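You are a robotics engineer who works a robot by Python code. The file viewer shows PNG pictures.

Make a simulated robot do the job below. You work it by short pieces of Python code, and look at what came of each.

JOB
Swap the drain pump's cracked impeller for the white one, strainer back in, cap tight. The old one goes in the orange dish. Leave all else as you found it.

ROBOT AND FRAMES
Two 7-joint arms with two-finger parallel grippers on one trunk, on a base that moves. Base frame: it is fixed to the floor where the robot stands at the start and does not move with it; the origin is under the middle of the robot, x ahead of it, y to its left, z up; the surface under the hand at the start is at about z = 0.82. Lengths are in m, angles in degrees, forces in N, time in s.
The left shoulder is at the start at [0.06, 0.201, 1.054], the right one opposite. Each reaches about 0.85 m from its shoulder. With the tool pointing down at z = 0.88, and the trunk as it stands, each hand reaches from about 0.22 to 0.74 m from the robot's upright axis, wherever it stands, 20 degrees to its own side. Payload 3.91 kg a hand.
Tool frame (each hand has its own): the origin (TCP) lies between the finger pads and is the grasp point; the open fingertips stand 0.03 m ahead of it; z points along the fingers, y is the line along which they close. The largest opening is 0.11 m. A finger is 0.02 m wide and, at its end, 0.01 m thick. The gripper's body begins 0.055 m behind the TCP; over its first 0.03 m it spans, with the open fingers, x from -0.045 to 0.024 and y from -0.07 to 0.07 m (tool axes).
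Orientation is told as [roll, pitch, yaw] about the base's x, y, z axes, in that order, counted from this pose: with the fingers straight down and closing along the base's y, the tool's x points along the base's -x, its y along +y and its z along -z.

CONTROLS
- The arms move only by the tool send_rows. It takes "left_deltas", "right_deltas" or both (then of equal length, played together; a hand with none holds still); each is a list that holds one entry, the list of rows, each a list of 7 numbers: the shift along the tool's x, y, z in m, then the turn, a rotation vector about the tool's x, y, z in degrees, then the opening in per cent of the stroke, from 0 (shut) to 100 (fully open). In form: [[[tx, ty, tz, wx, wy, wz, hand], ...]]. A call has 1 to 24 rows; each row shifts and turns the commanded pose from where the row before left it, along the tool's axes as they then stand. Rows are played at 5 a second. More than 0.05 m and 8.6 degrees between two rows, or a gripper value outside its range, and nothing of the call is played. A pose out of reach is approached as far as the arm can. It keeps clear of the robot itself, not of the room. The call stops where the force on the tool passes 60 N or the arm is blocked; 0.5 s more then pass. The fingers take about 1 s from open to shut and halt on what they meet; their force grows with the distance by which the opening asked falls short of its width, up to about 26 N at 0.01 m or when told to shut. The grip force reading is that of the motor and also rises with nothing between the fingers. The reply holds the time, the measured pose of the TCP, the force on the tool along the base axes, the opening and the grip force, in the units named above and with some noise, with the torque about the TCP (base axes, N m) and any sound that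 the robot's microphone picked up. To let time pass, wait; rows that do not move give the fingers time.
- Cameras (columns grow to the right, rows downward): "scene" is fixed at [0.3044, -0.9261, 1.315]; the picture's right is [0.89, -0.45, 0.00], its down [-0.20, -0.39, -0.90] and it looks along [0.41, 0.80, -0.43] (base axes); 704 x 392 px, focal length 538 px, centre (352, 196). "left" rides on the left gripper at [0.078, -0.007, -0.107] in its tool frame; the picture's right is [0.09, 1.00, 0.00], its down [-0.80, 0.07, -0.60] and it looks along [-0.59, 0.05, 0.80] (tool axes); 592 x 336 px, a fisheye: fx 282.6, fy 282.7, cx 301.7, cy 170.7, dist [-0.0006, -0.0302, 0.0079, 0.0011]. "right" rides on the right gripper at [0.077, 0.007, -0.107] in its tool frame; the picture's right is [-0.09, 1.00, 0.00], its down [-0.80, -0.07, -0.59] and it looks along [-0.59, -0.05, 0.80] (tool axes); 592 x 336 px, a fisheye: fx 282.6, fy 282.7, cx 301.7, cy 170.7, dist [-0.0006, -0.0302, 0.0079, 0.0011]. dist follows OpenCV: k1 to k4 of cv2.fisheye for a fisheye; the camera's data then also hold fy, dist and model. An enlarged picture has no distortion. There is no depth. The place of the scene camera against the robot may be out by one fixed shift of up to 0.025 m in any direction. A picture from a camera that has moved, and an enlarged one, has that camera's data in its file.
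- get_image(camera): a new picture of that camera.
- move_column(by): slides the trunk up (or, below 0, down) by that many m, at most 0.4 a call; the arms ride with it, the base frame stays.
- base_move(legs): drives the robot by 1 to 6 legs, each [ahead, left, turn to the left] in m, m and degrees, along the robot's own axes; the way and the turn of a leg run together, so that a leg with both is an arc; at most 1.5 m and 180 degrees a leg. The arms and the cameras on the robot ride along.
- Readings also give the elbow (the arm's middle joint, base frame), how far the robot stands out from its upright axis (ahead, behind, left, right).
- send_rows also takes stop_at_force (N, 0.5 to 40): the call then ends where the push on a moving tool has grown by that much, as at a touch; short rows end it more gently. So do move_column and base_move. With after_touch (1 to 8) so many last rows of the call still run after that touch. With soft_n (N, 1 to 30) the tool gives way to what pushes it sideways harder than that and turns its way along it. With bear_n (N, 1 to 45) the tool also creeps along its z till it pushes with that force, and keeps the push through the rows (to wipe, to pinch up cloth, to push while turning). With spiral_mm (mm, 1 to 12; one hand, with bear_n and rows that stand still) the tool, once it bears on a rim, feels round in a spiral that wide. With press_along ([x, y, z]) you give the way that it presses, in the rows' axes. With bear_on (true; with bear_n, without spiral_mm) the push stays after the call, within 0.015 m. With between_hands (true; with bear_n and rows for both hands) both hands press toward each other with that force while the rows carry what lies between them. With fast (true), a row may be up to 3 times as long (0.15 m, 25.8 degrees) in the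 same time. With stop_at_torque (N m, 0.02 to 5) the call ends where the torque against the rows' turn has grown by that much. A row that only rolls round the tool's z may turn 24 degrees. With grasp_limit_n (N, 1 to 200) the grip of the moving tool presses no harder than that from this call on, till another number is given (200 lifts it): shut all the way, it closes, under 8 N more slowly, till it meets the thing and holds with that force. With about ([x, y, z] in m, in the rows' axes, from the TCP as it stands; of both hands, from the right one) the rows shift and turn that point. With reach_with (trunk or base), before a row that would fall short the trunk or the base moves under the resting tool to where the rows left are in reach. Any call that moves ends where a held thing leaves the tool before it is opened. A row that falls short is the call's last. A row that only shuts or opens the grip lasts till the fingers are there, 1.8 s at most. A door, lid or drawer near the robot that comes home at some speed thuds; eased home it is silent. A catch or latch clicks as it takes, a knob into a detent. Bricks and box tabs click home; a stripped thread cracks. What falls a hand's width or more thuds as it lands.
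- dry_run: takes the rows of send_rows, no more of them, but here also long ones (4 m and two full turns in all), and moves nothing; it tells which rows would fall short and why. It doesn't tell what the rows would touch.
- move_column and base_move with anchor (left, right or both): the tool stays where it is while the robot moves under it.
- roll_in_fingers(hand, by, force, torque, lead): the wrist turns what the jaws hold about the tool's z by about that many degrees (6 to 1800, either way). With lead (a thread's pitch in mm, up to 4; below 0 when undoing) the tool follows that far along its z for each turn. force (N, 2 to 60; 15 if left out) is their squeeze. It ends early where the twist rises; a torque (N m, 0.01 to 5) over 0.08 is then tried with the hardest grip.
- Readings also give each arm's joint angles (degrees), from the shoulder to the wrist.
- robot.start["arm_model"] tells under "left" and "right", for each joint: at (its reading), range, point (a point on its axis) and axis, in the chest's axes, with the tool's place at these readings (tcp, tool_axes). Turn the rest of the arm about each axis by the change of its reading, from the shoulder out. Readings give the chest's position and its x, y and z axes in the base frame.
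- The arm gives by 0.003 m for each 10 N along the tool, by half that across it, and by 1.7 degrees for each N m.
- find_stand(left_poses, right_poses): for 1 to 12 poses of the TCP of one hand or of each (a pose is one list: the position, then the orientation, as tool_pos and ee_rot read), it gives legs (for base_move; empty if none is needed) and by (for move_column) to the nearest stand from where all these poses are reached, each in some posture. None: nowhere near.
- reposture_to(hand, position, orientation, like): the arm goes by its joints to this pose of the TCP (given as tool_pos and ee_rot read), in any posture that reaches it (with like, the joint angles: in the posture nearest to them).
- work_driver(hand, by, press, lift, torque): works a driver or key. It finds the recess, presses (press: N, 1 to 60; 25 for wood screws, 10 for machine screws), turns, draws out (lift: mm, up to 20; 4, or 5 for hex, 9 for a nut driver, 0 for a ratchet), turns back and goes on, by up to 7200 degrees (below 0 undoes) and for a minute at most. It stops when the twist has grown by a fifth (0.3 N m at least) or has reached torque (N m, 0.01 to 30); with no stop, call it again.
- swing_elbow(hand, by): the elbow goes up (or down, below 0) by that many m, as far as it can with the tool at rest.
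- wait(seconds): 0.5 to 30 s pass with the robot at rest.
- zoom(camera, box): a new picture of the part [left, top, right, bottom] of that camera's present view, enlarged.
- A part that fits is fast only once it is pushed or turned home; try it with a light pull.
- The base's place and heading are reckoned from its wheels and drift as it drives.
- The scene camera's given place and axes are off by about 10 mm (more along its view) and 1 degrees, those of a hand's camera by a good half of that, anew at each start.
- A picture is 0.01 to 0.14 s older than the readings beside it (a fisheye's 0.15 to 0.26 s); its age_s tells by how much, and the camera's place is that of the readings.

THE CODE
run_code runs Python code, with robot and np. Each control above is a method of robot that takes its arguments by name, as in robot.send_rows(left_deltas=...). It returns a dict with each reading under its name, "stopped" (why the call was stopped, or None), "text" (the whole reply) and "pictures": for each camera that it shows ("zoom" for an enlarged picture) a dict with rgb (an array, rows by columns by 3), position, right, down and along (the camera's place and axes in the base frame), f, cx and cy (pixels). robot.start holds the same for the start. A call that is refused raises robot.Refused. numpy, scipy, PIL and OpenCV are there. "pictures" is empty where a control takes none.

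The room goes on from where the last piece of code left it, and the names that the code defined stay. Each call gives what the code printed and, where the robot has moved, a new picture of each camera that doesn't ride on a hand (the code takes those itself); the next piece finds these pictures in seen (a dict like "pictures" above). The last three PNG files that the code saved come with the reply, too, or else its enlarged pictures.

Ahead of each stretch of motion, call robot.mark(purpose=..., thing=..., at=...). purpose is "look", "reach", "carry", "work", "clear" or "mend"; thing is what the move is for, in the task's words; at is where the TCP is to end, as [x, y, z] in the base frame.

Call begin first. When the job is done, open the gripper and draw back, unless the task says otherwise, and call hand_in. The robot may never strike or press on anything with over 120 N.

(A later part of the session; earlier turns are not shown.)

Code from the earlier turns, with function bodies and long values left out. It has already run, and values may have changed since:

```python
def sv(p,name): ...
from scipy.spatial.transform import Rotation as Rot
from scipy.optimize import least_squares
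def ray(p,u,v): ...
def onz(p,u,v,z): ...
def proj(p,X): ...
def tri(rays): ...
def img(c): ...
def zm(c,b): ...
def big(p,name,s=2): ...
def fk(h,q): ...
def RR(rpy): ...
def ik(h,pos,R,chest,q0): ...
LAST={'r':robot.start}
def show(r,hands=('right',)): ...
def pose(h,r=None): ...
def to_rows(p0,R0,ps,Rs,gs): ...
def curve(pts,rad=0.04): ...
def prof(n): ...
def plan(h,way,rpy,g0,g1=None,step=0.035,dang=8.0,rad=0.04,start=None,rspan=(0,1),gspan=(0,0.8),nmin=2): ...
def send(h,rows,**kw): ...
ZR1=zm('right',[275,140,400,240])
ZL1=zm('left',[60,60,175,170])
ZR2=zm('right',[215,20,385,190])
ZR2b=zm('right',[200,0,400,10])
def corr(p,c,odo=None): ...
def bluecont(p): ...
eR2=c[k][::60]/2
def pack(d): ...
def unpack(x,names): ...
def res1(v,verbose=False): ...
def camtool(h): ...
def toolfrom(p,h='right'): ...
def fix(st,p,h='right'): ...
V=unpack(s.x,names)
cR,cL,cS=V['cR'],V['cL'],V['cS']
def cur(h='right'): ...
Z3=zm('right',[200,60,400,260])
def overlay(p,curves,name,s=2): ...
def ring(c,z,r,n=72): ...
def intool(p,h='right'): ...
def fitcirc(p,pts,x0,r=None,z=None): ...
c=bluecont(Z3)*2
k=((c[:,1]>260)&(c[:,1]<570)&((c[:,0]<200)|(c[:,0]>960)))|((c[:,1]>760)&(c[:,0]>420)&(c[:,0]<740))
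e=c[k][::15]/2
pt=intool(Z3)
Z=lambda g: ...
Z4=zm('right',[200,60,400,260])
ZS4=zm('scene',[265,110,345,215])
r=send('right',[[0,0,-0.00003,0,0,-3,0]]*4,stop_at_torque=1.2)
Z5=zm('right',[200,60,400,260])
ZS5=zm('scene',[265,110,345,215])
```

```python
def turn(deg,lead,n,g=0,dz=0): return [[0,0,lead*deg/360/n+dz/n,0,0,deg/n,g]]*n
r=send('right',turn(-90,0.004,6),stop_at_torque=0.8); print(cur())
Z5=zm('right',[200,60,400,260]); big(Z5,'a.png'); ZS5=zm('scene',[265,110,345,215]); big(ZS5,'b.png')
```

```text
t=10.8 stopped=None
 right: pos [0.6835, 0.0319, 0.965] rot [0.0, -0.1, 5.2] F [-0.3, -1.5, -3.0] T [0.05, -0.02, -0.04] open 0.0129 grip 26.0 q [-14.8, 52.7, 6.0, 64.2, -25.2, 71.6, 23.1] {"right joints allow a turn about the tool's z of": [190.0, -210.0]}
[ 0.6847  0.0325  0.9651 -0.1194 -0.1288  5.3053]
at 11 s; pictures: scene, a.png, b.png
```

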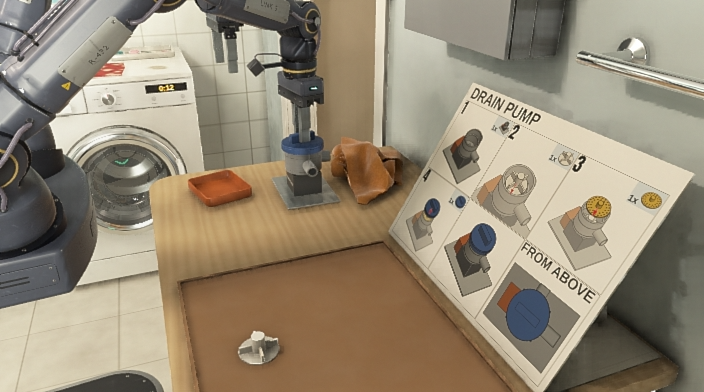

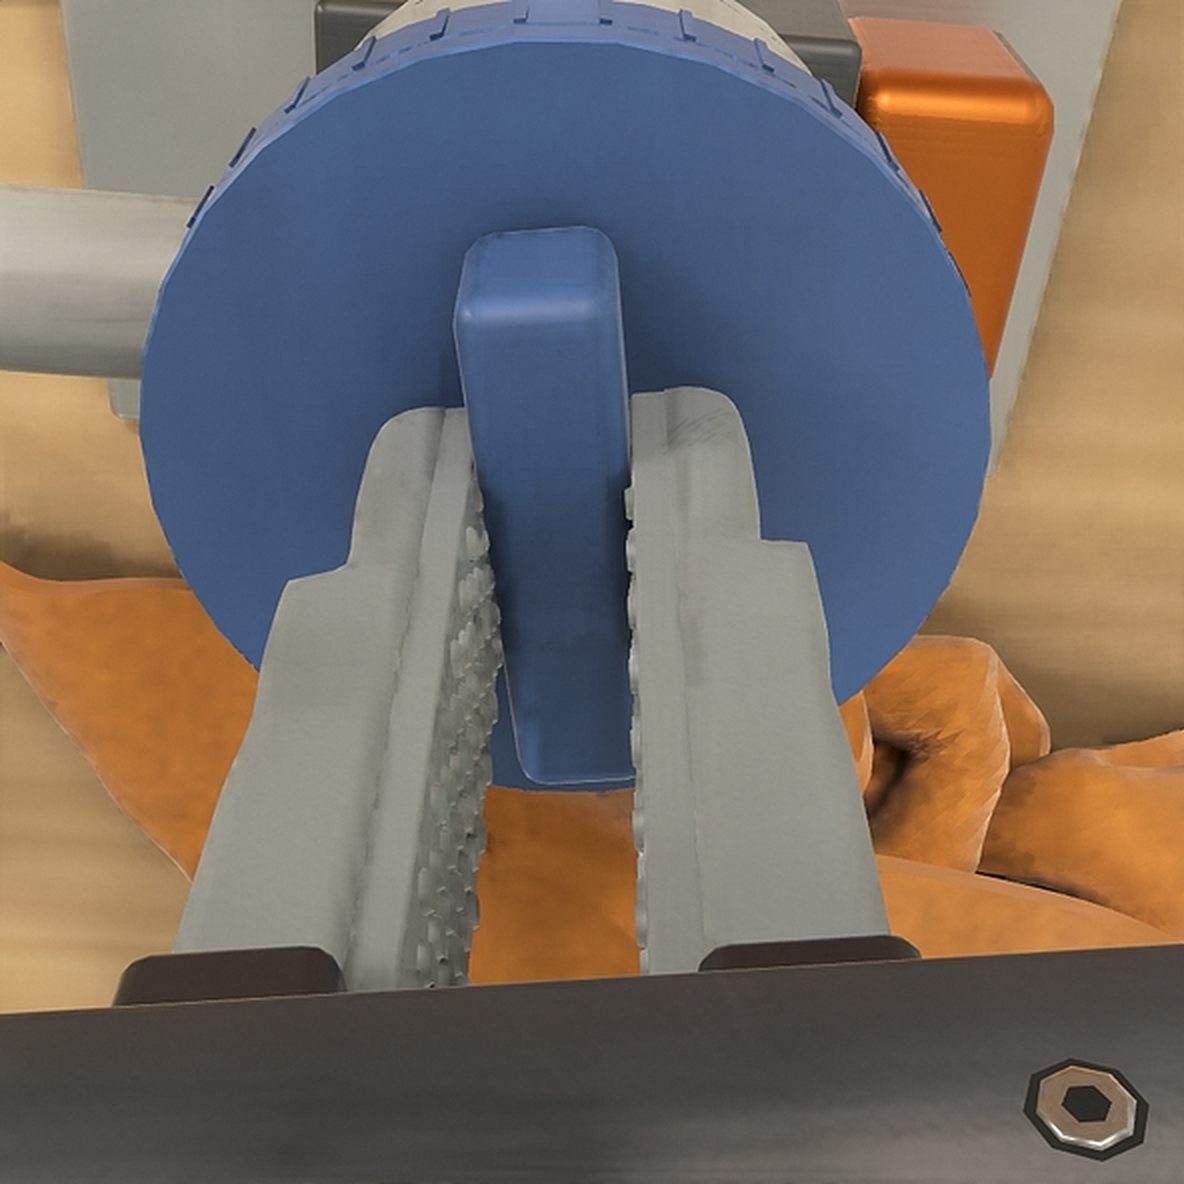

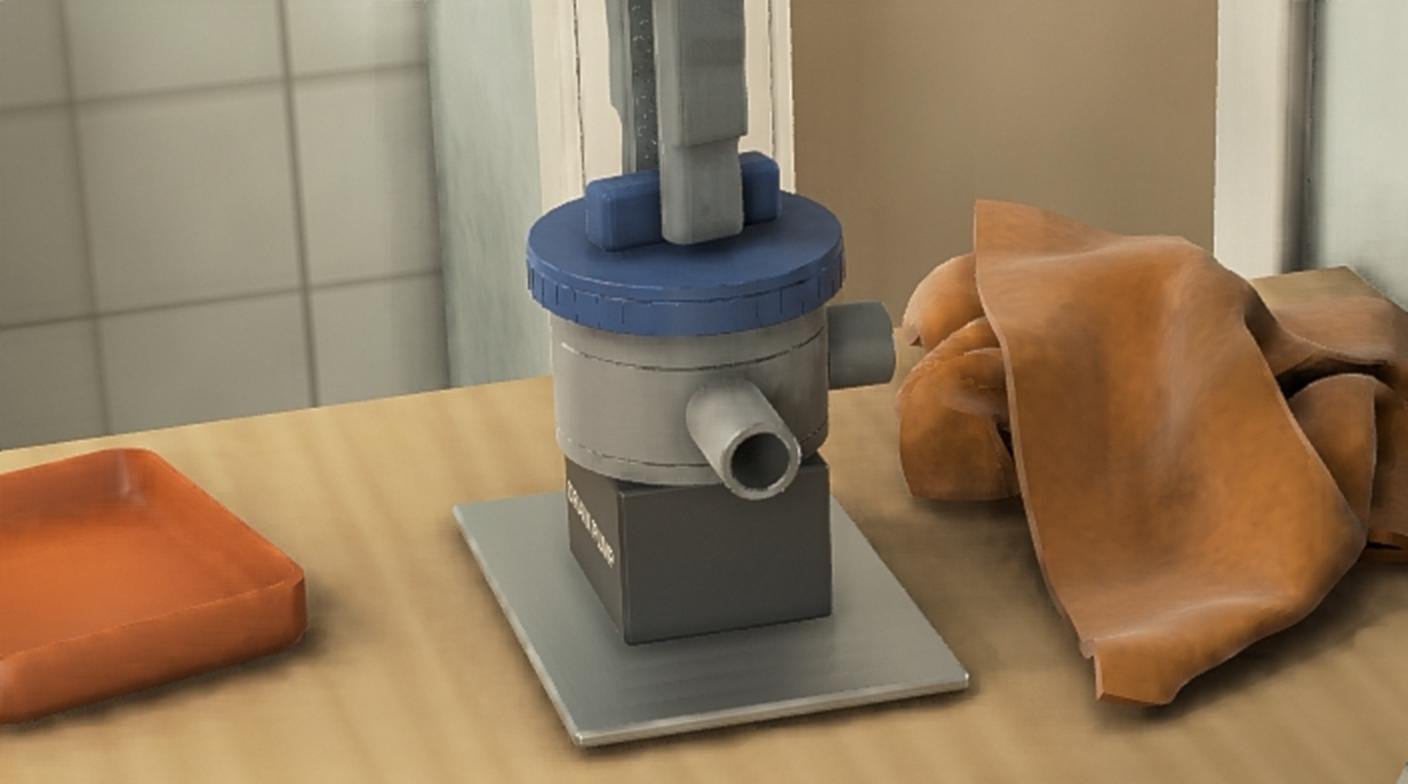

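```python
def captop():
    p=zm('scene',[265,110,345,215]); c=bluecont(p); 
    a=p['rgb'].astype(float); d=a[...,2]-a[...,0]; col=d[150:185,335:352].mean(1); i=np.where(col>5)[0].max(); 
    return 150+i+(col[i]-5)/(col[i]-col[i+1]),p
a=ZS4['rgb'].astype(float); d=a[...,2]-a[...,0]; col=d[150:185,335:352].mean(1); i=np.where(col>5)[0].max(); CAP0=150+i+(col[i]-5)/(col[i]-col[i+1]); print('tight edge',CAP0,'now',captop()[0])
r=send('right',turn(-100,0.003,6),stop_at_torque=0.8); print(cur(),captop()[0])
if r['right_contact_force'][2]<-1.5 and not r['stopped']:
    r=send('right',turn(-90,0.003,6)+[Z(0)]*2,stop_at_torque=0.8); print(cur(),captop()[0])
Z5=zm('right',[200,60,400,260]); big(Z5,'a.png'); ZS5=zm('scene',[265,110,345,215]); big(ZS5,'b.png')
```

```text
tight edge 169.61290322580646 now 167.9820143884892
t=12.6 stopped=None
 right: pos [0.6858, 0.0307, 0.9656] rot [0.0, -0.1, 105.7] F [-0.7, -3.3, -1.1] T [0.0, -0.05, -0.04] open 0.0129 grip 26.0 q [-6.0, 54.6, 23.5, 63.9, -38.9, 76.0, -70.5] {"right joints allow a turn about the tool's z of": [290.0, -110.0]}
[  0.6842   0.0314   0.9659  -0.1285  -0.0229 105.5952] 166.41201716738198
at 13 s; pictures: scene, a.png, b.png
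```

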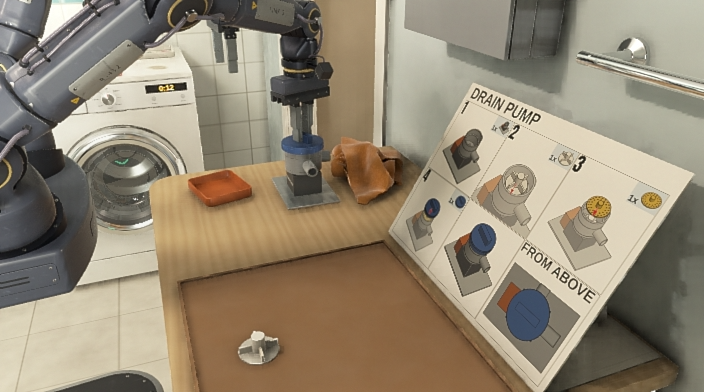

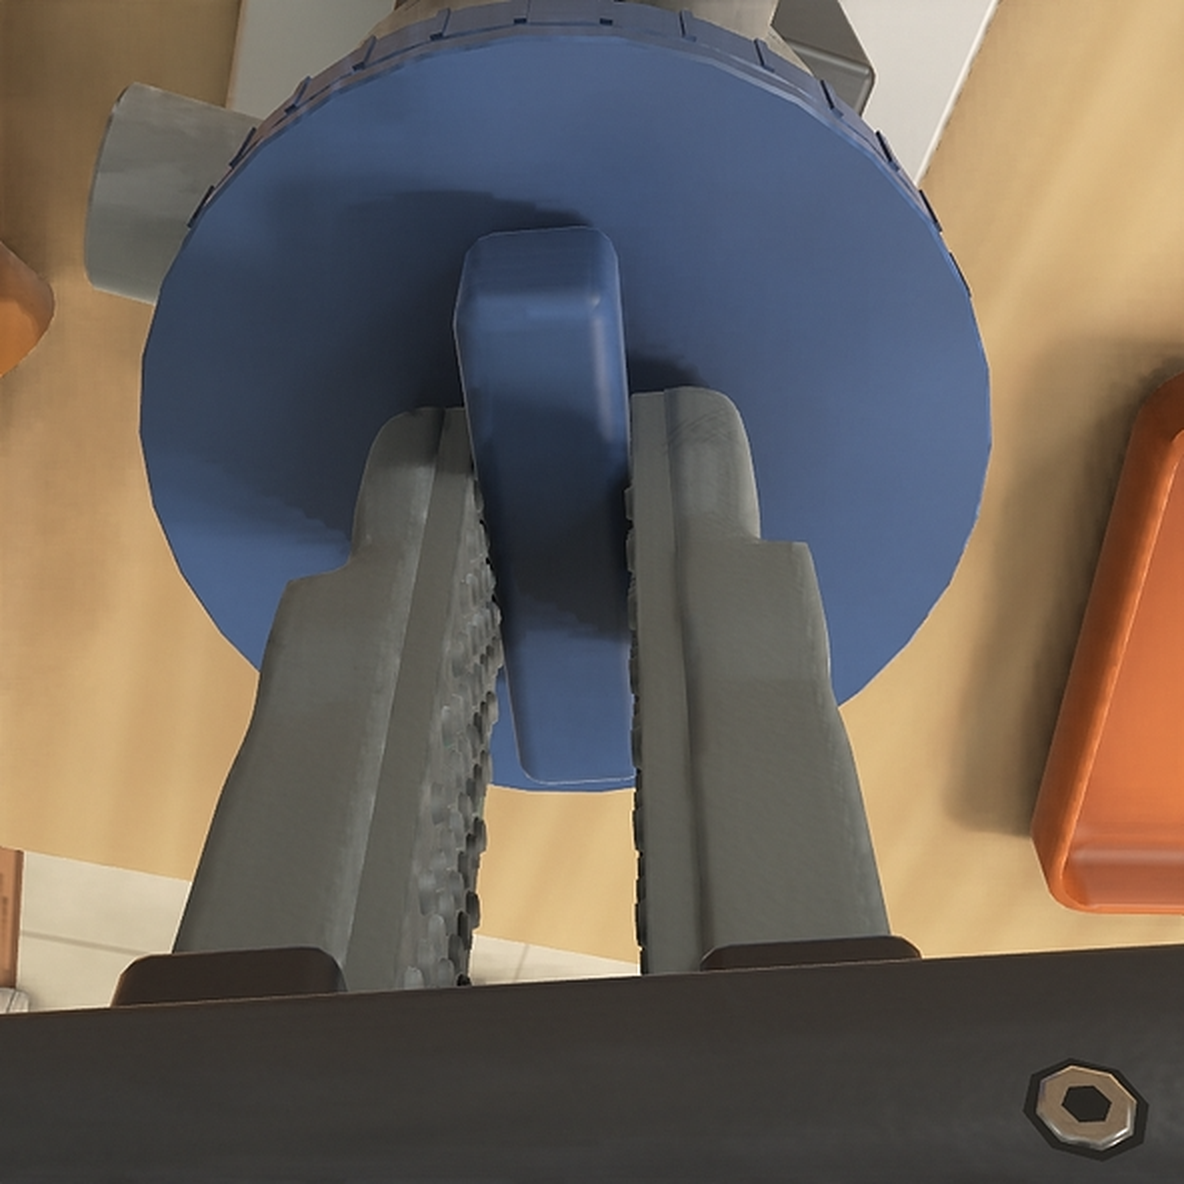

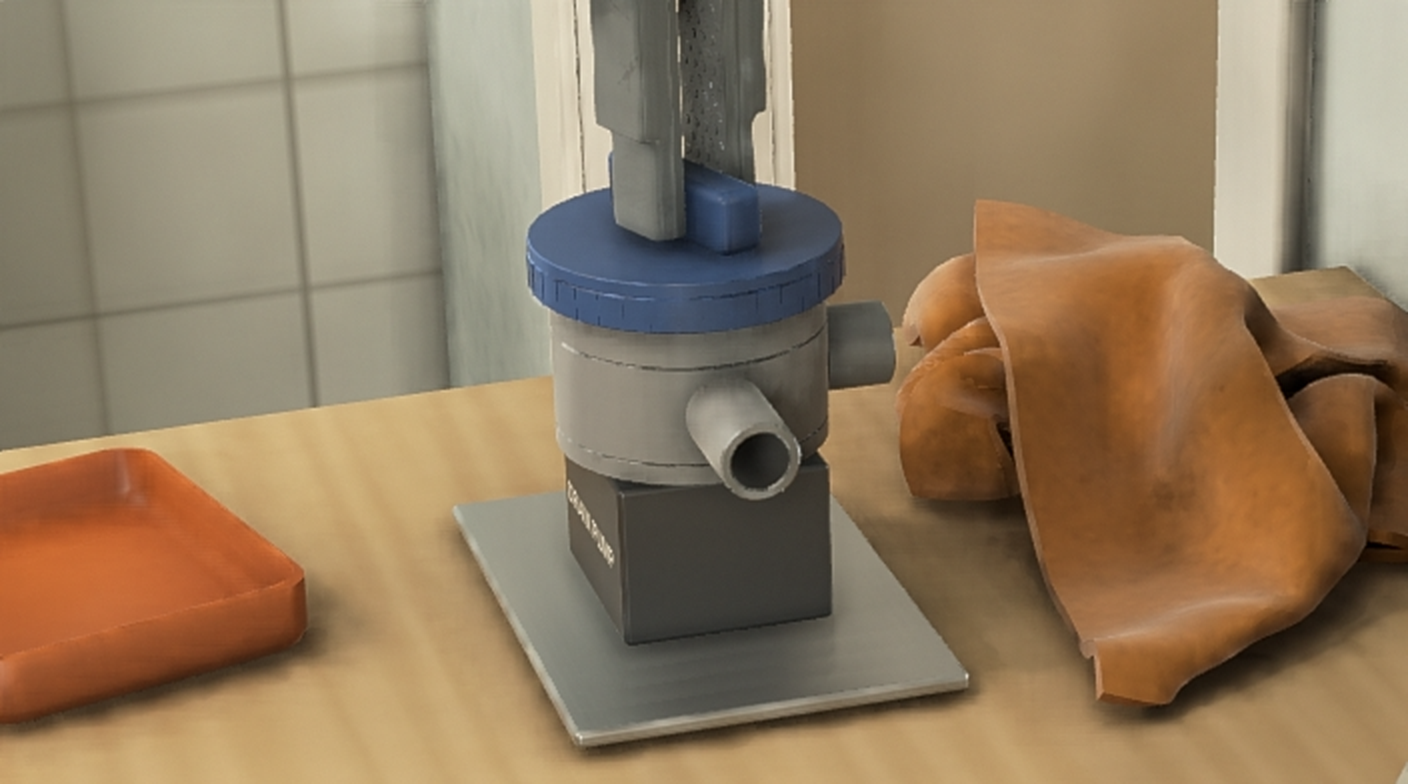

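```python
r=send('right',turn(-95,0.003,6,dz=-0.0008)+[Z(0)]*2,stop_at_torque=0.8); print(cur(),captop()[0])
ZS5=zm('scene',[265,110,345,215]); big(ZS5,'b.png')
```

```text
t=14.2 stopped=None
 right: pos [0.6852, 0.0313, 0.9678] rot [0.0, -0.2, -159.6] F [1.3, -3.2, -3.2] T [0.01, -0.02, -0.03] open 0.0129 grip 26.3 q [0.6, 58.1, 38.6, 63.6, -51.0, 81.5, -160.1] {'left_mean force': [0.17, 0.14, 0.02], 'right_mean force': [0.62, -2.65, -3.33], "right joints allow a turn about the tool's z of": [360.0, -10.0]}
[   0.6856    0.032     0.9666    0.0987   -0.123  -159.5999] 165.2
at 14 s; pictures: scene, b.png
```

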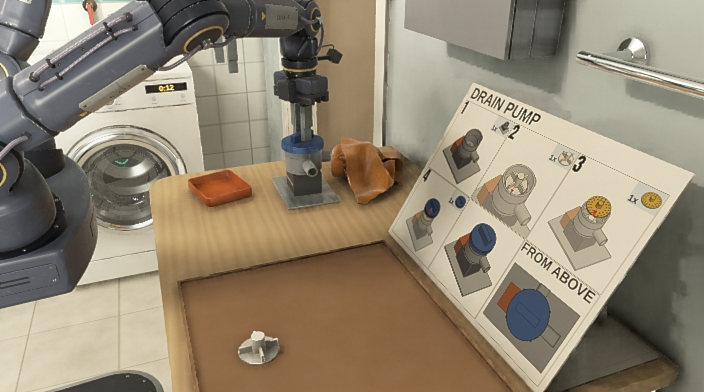

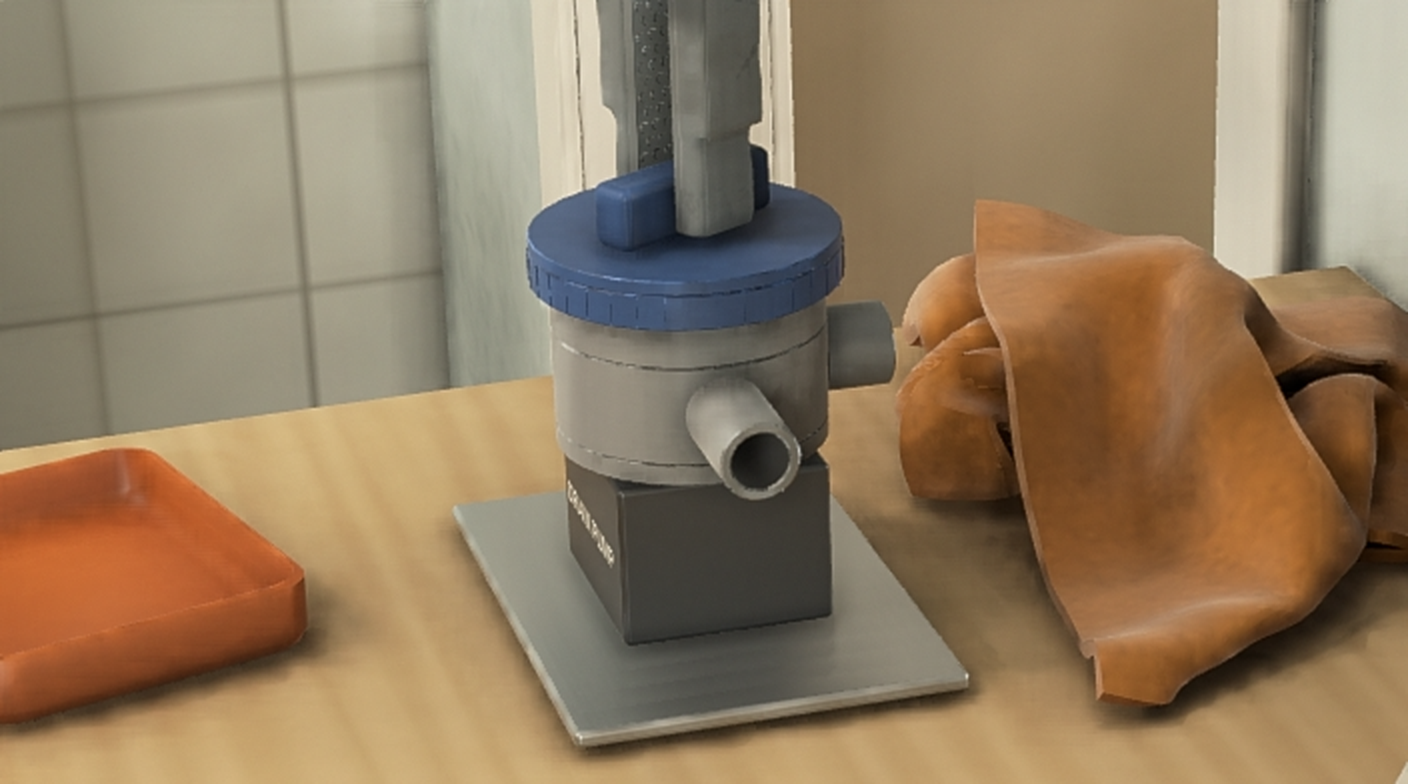

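```python
p,R=pose('right'); d=R.T@np.array([0.0,-0.0003,0.0])
r=send('right',[Z(65),[*d,0,0,0,65]]+[[0,0,0,0,0,a,65] for a in (14,22,23,23,23,23,22,18,12)]+[[0,0,0.001,0,0,0,45]])
r=send('right',[Z(0),Z(0),Z(0)]); print(cur(),captop()[0])
Z5=zm('right',[200,60,400,260]); big(Z5,'a.png')
```

```text
t=19.1 stopped=None
 right: pos [0.6854, 0.0317, 0.9679] rot [0.2, 0.2, 20.2] F [0.0, -1.1, 0.4] T [0.03, 0.02, -0.01] open 0.0491 grip 0.1 q [-14.7, 52.9, 6.2, 63.3, -25.1, 72.6, 7.9] {"right joints allow a turn about the tool's z of": [200.0, -190.0]}
t=20.2 stopped=None
 right: pos [0.6849, 0.0316, 0.9683] rot [0.2, 0.3, 20.2] F [0.5, 0.4, -1.0] T [-0.01, -0.01, -0.02] open 0.0129 grip 25.8 q [-14.7, 52.8, 6.2, 63.3, -25.0, 72.7, 7.9] {'left_mean force': [-0.27, 0.38, 0.16], 'right_mean force': [0.18, 0.13, -0.13], "right joints allow a turn about the tool's z of": [200.0, -190.0]}
[ 0.6862  0.0315  0.968   0.0857  0.2136 20.1252] 165.29955947136563
at 20 s; pictures: scene, a.png
```

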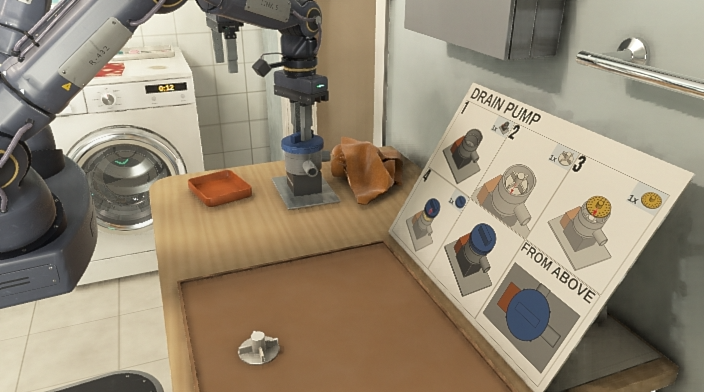

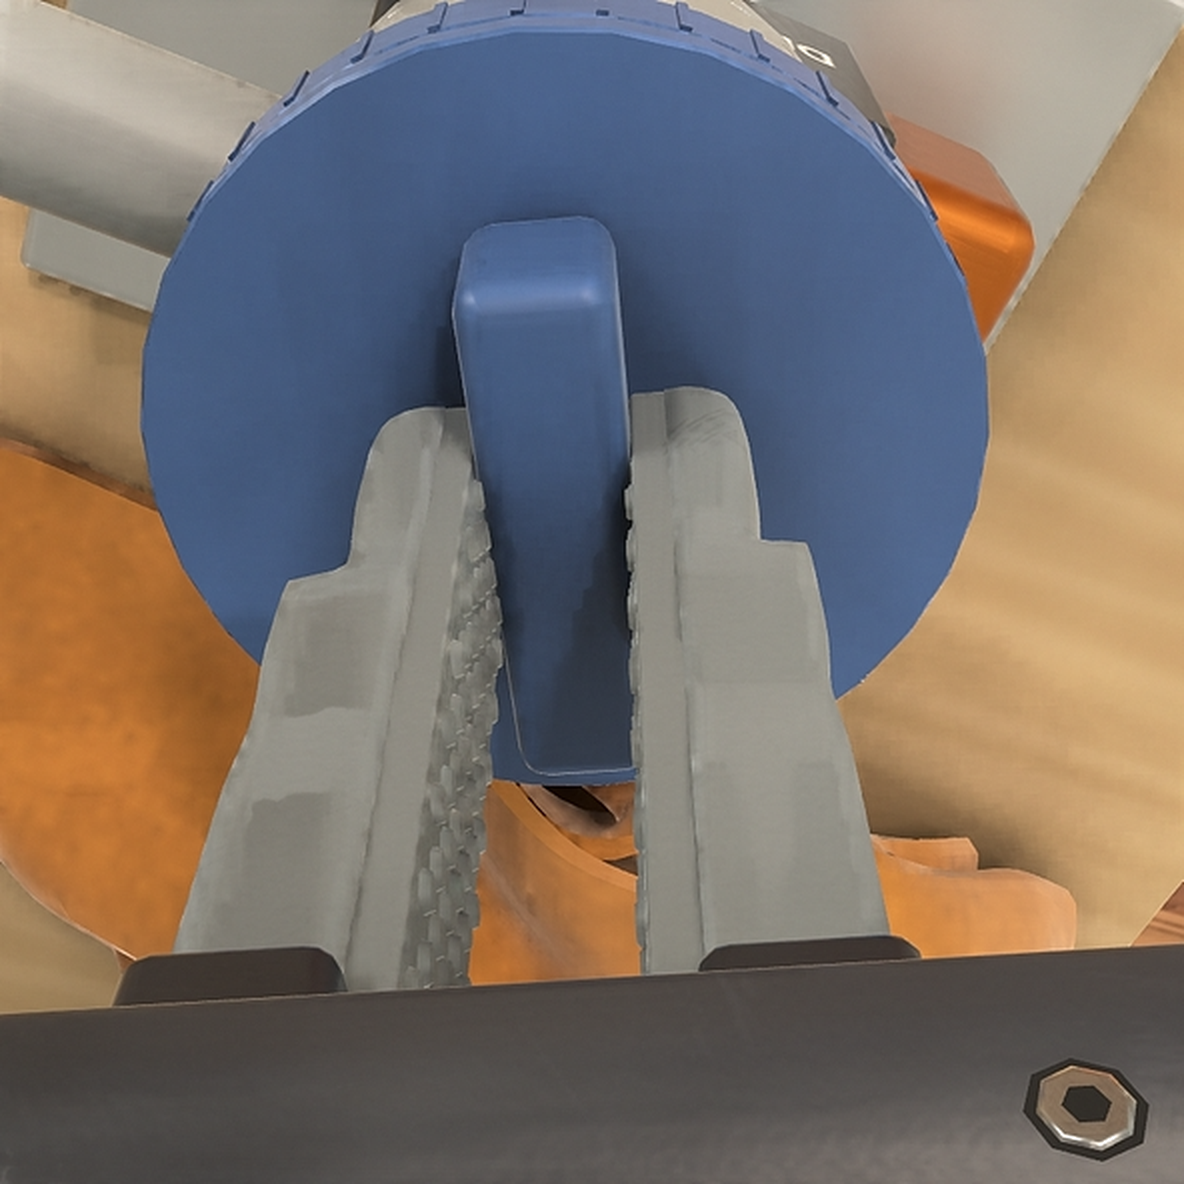

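```python
r=send('right',turn(-80,0.003,5,dz=-0.0013)+[Z(0)]*2,stop_at_torque=0.8); print(cur(),captop()[0])
ZS5=zm('scene',[265,110,345,215]); big(ZS5,'b.png')
```

```text
t=21.8 stopped=None
 right: pos [0.6855, 0.0321, 0.9697] rot [0.1, 0.2, 100.4] F [-2.4, 1.9, -2.0] T [0.03, -0.08, -0.02] open 0.0129 grip 25.4 q [-7.0, 54.4, 22.0, 63.5, -37.8, 76.2, -65.9] {'left_mean force': [-0.01, 0.26, -0.07], 'right_mean force': [-1.88, 3.04, -1.64], "right joints allow a turn about the tool's z of": [280.0, -110.0]}
[  0.6851   0.0312   0.9683   0.1565   0.2039 100.4279] 163.98961937716263
at 22 s; pictures: scene, b.png
```

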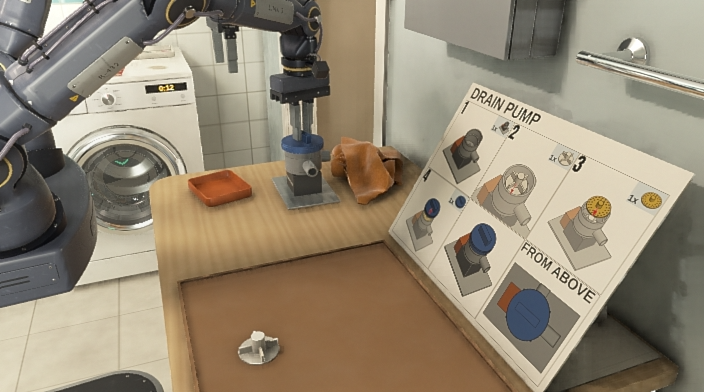

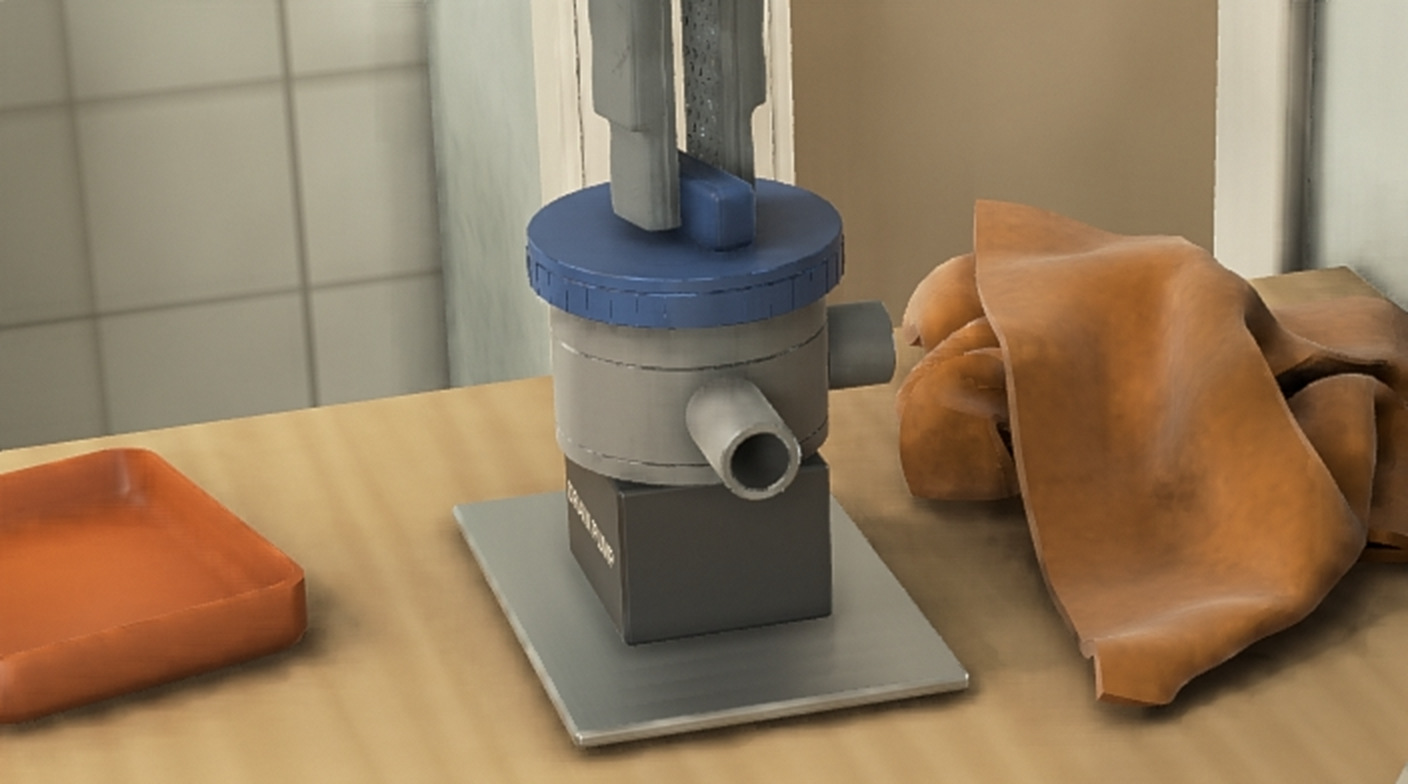

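```python
r=send('right',turn(-100,0.003,6,dz=-0.0008)+[Z(0)]*2,stop_at_torque=0.8); print(cur(),captop()[0])
ZS5=zm('scene',[265,110,345,215]); big(ZS5,'b.png')
```

```text
t=23.4 stopped=None
 right: pos [0.6855, 0.0315, 0.9693] rot [0.1, 0.1, -159.6] F [-2.1, 2.9, -3.1] T [0.01, -0.1, -0.07] open 0.0129 grip 26.3 q [0.5, 57.7, 38.5, 63.8, -50.8, 81.3, -160.1] {'left_mean force': [0.23, 0.37, 0.11], 'right_mean force': [-2.4, 2.01, -3.78], "right joints allow a turn about the tool's z of": [360.0, -10.0]}
[   0.685     0.0329    0.9685    0.101     0.1357 -159.7643] 162.488
at 23 s; pictures: scene, b.png
```

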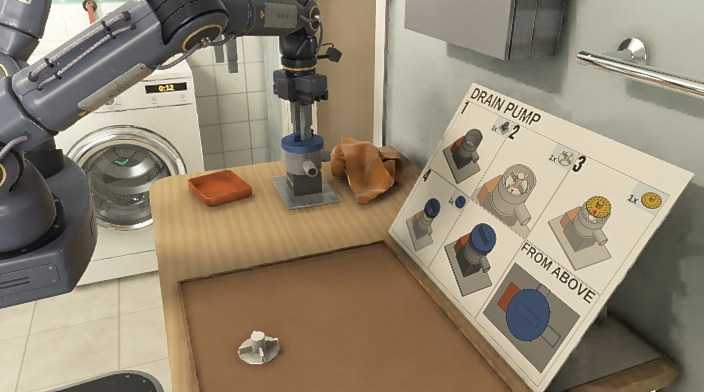

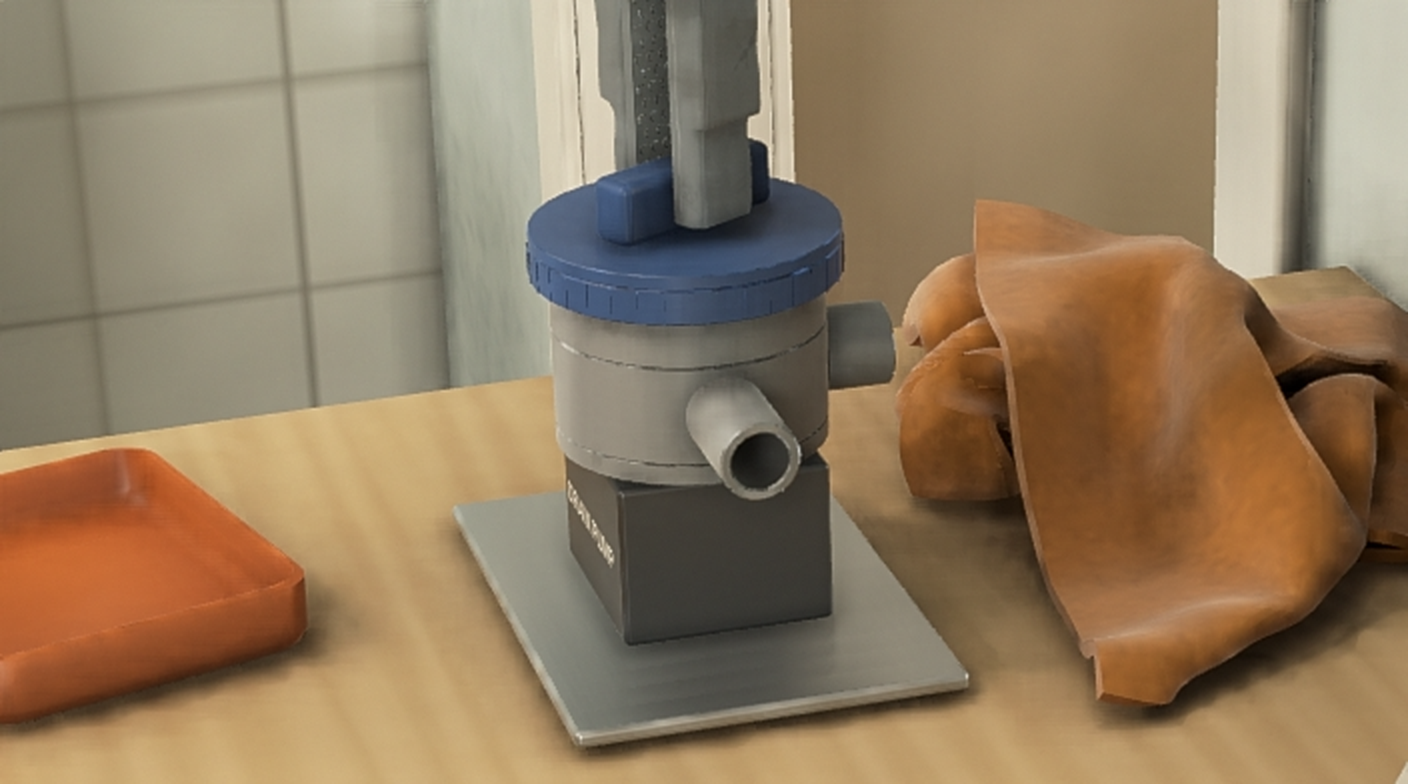

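```python
p,R=pose('right'); d=R.T@np.array([-0.0002,0.0002,0.0])
r=send('right',[Z(65),[*d,0,0,0,65]]+[[0,0,0.0001,0,0,a,65] for a in (14,22,23,23,23,23,22,18,12)]+[[0,0,0.0012,0,0,0,45],Z(0),Z(0)])
print(cur(),captop()[0])
Z5=zm('right',[200,60,400,260]); big(Z5,'a.png')
if abs(r['right_opening']-0.0129)<0.001:
    r=send('right',turn(-80,0.003,5,dz=-0.0018)+[Z(0)]*2,stop_at_torque=0.8); print(cur(),captop()[0])
ZS5=zm('scene',[265,110,345,215]); big(ZS5,'b.png')
```

```text
t=28.3 stopped=None
 right: pos [0.6869, 0.0319, 0.9689] rot [0.1, 0.1, 20.1] F [2.0, -0.4, 0.0] T [-0.01, -0.04, 0.01] open 0.0129 grip 26.0 q [-14.9, 52.7, 6.0, 63.2, -24.9, 72.6, 8.0] {'left_mean force': [0.52, -0.08, -0.01], 'right_mean force': [0.78, -0.02, 0.16], "right joints allow a turn about the tool's z of": [200.0, -190.0]}
[ 0.6852  0.0315  0.9688  0.1306  0.1151 19.9767] 162.5494071146245
t=29.8 stopped=None
 right: pos [0.6854, 0.0319, 0.9694] rot [0.0, 0.2, 100.1] F [0.6, 1.0, -5.8] T [0.01, -0.06, -0.02] open 0.0129 grip 26.3 q [-7.1, 54.2, 21.9, 63.6, -37.6, 76.2, -65.6] {'left_mean force': [0.47, 0.34, 0.16], 'right_mean force': [0.43, 0.71, -5.34], "right joints allow a turn about the tool's z of": [280.0, -110.0]}
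[  0.6857   0.0329   0.969    0.0647   0.1521 100.1582] 161.38297872340425
at 30 s; pictures: scene, a.png, b.png
```

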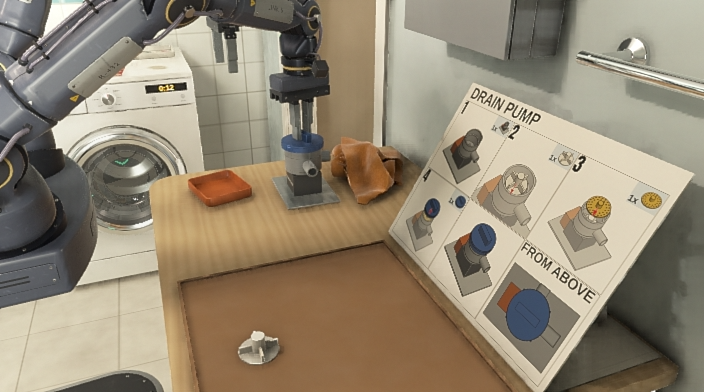

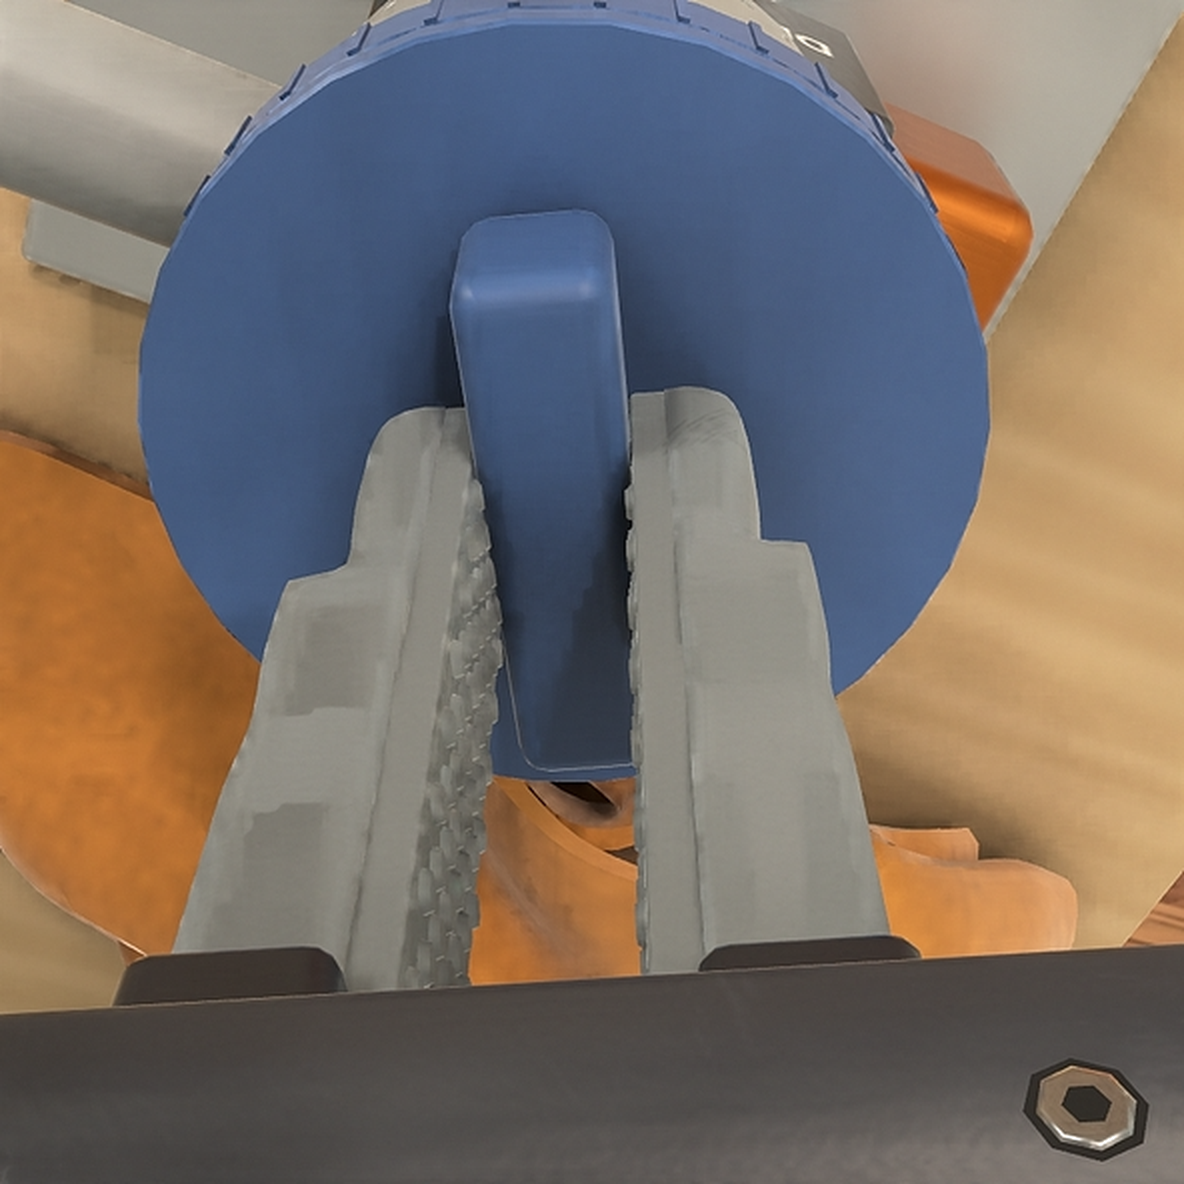

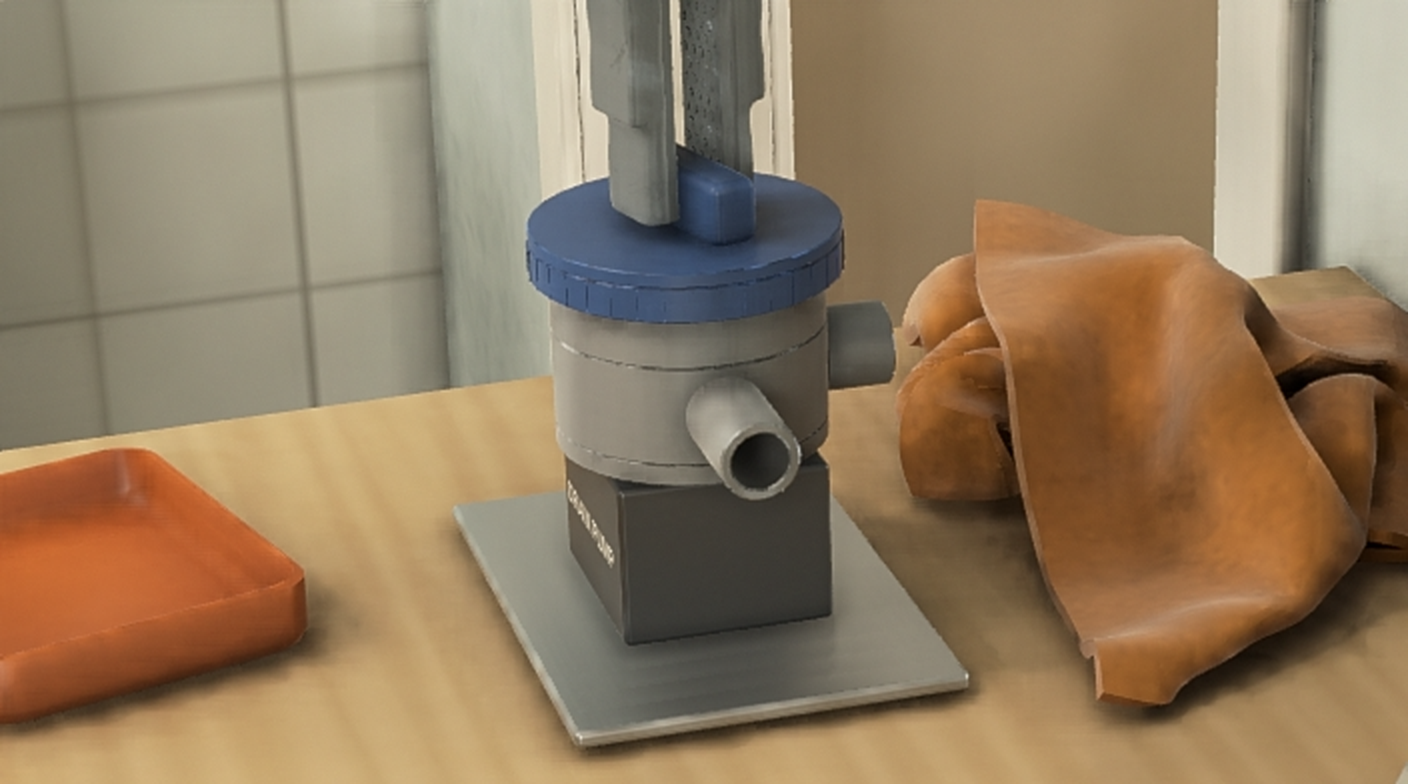

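```python
r=send('right',turn(-100,0.003,6)+[Z(0)]*2,stop_at_torque=0.8); print(cur(),captop()[0])
ZS5=zm('scene',[265,110,345,215]); big(ZS5,'b.png')
```

```text
t=31.5 stopped=None
 right: pos [0.6861, 0.0309, 0.971] rot [0.1, -0.1, -159.6] F [-3.2, -3.3, -2.1] T [0.01, -0.18, -0.01] open 0.0129 grip 26.6 q [0.3, 57.8, 38.3, 63.2, -50.6, 81.9, -160.6] {'left_mean force': [-0.55, 0.37, 0.15], 'right_mean force': [-3.02, -2.37, -2.95], "right joints allow a turn about the tool's z of": [360.0, -10.0]}
[   0.6859    0.0306    0.9714    0.1249   -0.0809 -159.5123] 159.61596958174906
at 32 s; pictures: scene, b.png
```

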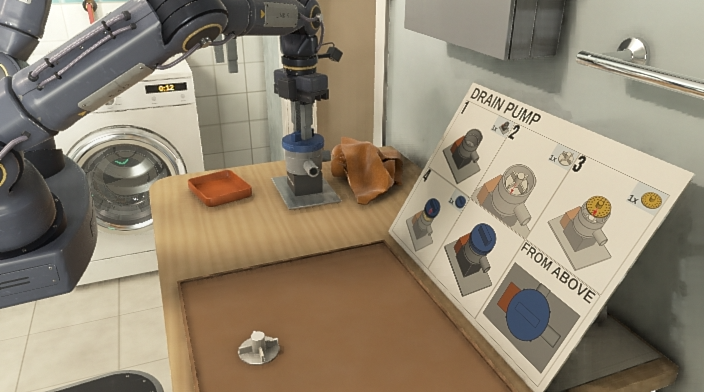

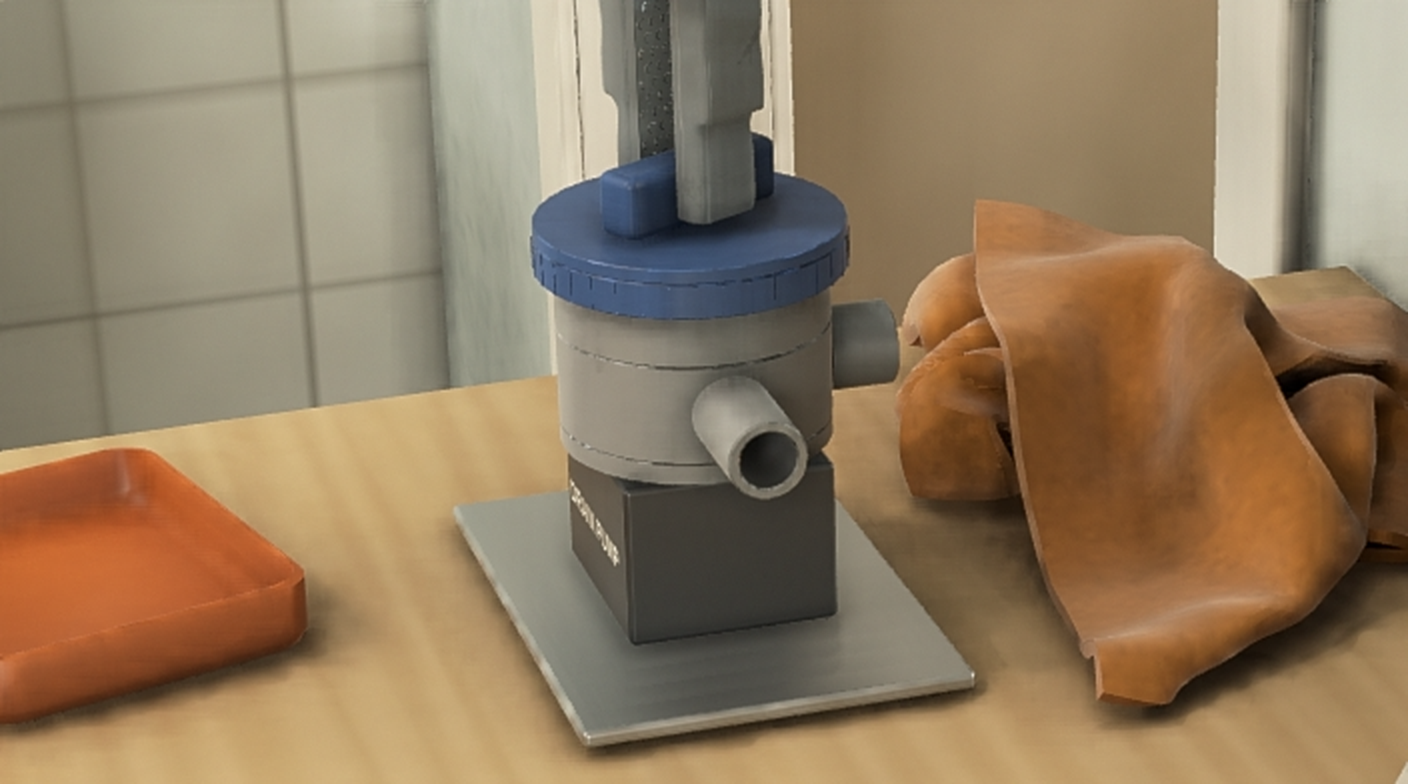

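```python
pL=corr(ZL1,cL);pR=corr(ZR1,cR,V['o1']);pT=corr(ZR2b,cR)
Rp=Rot.from_euler('z',V['P'][3]).as_matrix(); loc=lambda X:Rp.T@(X-V['P'][:3])
for a,b,c in [((990,630),(938,612),(402,625)),((1012,806),(893,812),(703,590)),((860,608),(783,610),(425,826))]:
    X,e=tri([ray(pL,a[0]/2,a[1]/2),ray(pR,b[0]/2,b[1]/2),ray(pT,c[0]/2,c[1]/2)]); print(X,loc(X),np.round(e,4))
pS=corr(ZS5,cS)
print('plate now',[onz(pS,u/2,v/2,0.8257) for u,v in [(585,740),(453,508),(975,674)]])
print('plate was',[onz(pS,u/2,v/2,0.8257) for u,v in [(577,741),(453,508),(969,677)]])
ch=np.array(LAST['r']['chest position']); q0=np.array(LAST['r']['left_joint angles'])
for e in [[0,45,-96.3],[0,-45,-96.3],[0,62,83.7],[0,-62,83.7]]:
    R=RR(e); q,err=ik('left',np.array([0.693,0.093,0.862]),R,ch,q0); print(e,'z',R[:,2],'x',R[:,0],q,err,'elbow',fk('left',q)[2][3]+ch)
big(zm('scene',[255,20,365,110]),'a.png')
```

```text
[0.6712 0.0968 0.8604] [-0.0224  0.0629  0.0347] [0.0006 0.0004 0.0005]
[0.7161 0.0914 0.8613] [0.0229 0.0629 0.0356] [0.001  0.0004 0.0009]
[0.6673 0.0705 0.8621] [-0.0231  0.0362  0.0364] [0.0012 0.0002 0.0013]
plate now [array([ 0.6232, -0.0443,  0.8257]), array([0.6404, 0.1159, 0.8257]), array([ 0.7316, -0.0541,  0.8257])]
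plate was [array([ 0.6212, -0.0439,  0.8257]), array([0.6404, 0.1159, 0.8257]), array([ 0.7294, -0.0551,  0.8257])]
[0, 45, -96.3] z [ 0.0776  0.7028 -0.7071] x [0.0776 0.7028 0.7071] [-34.  90.  -9.  31. -46.  95. -54.] 0.0002 elbow [0.4411 0.1224 1.1179]
[0, -45, -96.3] z [-0.0776 -0.7028 -0.7071] x [ 0.0776  0.7028 -0.7071] [ 15.  74.  42.  63. -18.  55. -83.] 0.0001 elbow [0.4748 0.4108 1.1118]
[0, 62, 83.7] z [-0.0969 -0.8776 -0.4695] x [-0.0515 -0.4666  0.8829] [ 7. 72. 13. 61. 33. 61. 63.] 0.0 elbow [0.48   0.3725 1.1378]
[0, -62, 83.7] z [ 0.0969  0.8776 -0.4695] x [-0.0515 -0.4666 -0.8829] [-35. 107. -28.   8. -43. 109. 116.] 0.0005 elbow [0.4258 0.0919 1.0238]
at 32 s; pictures: a.png
```

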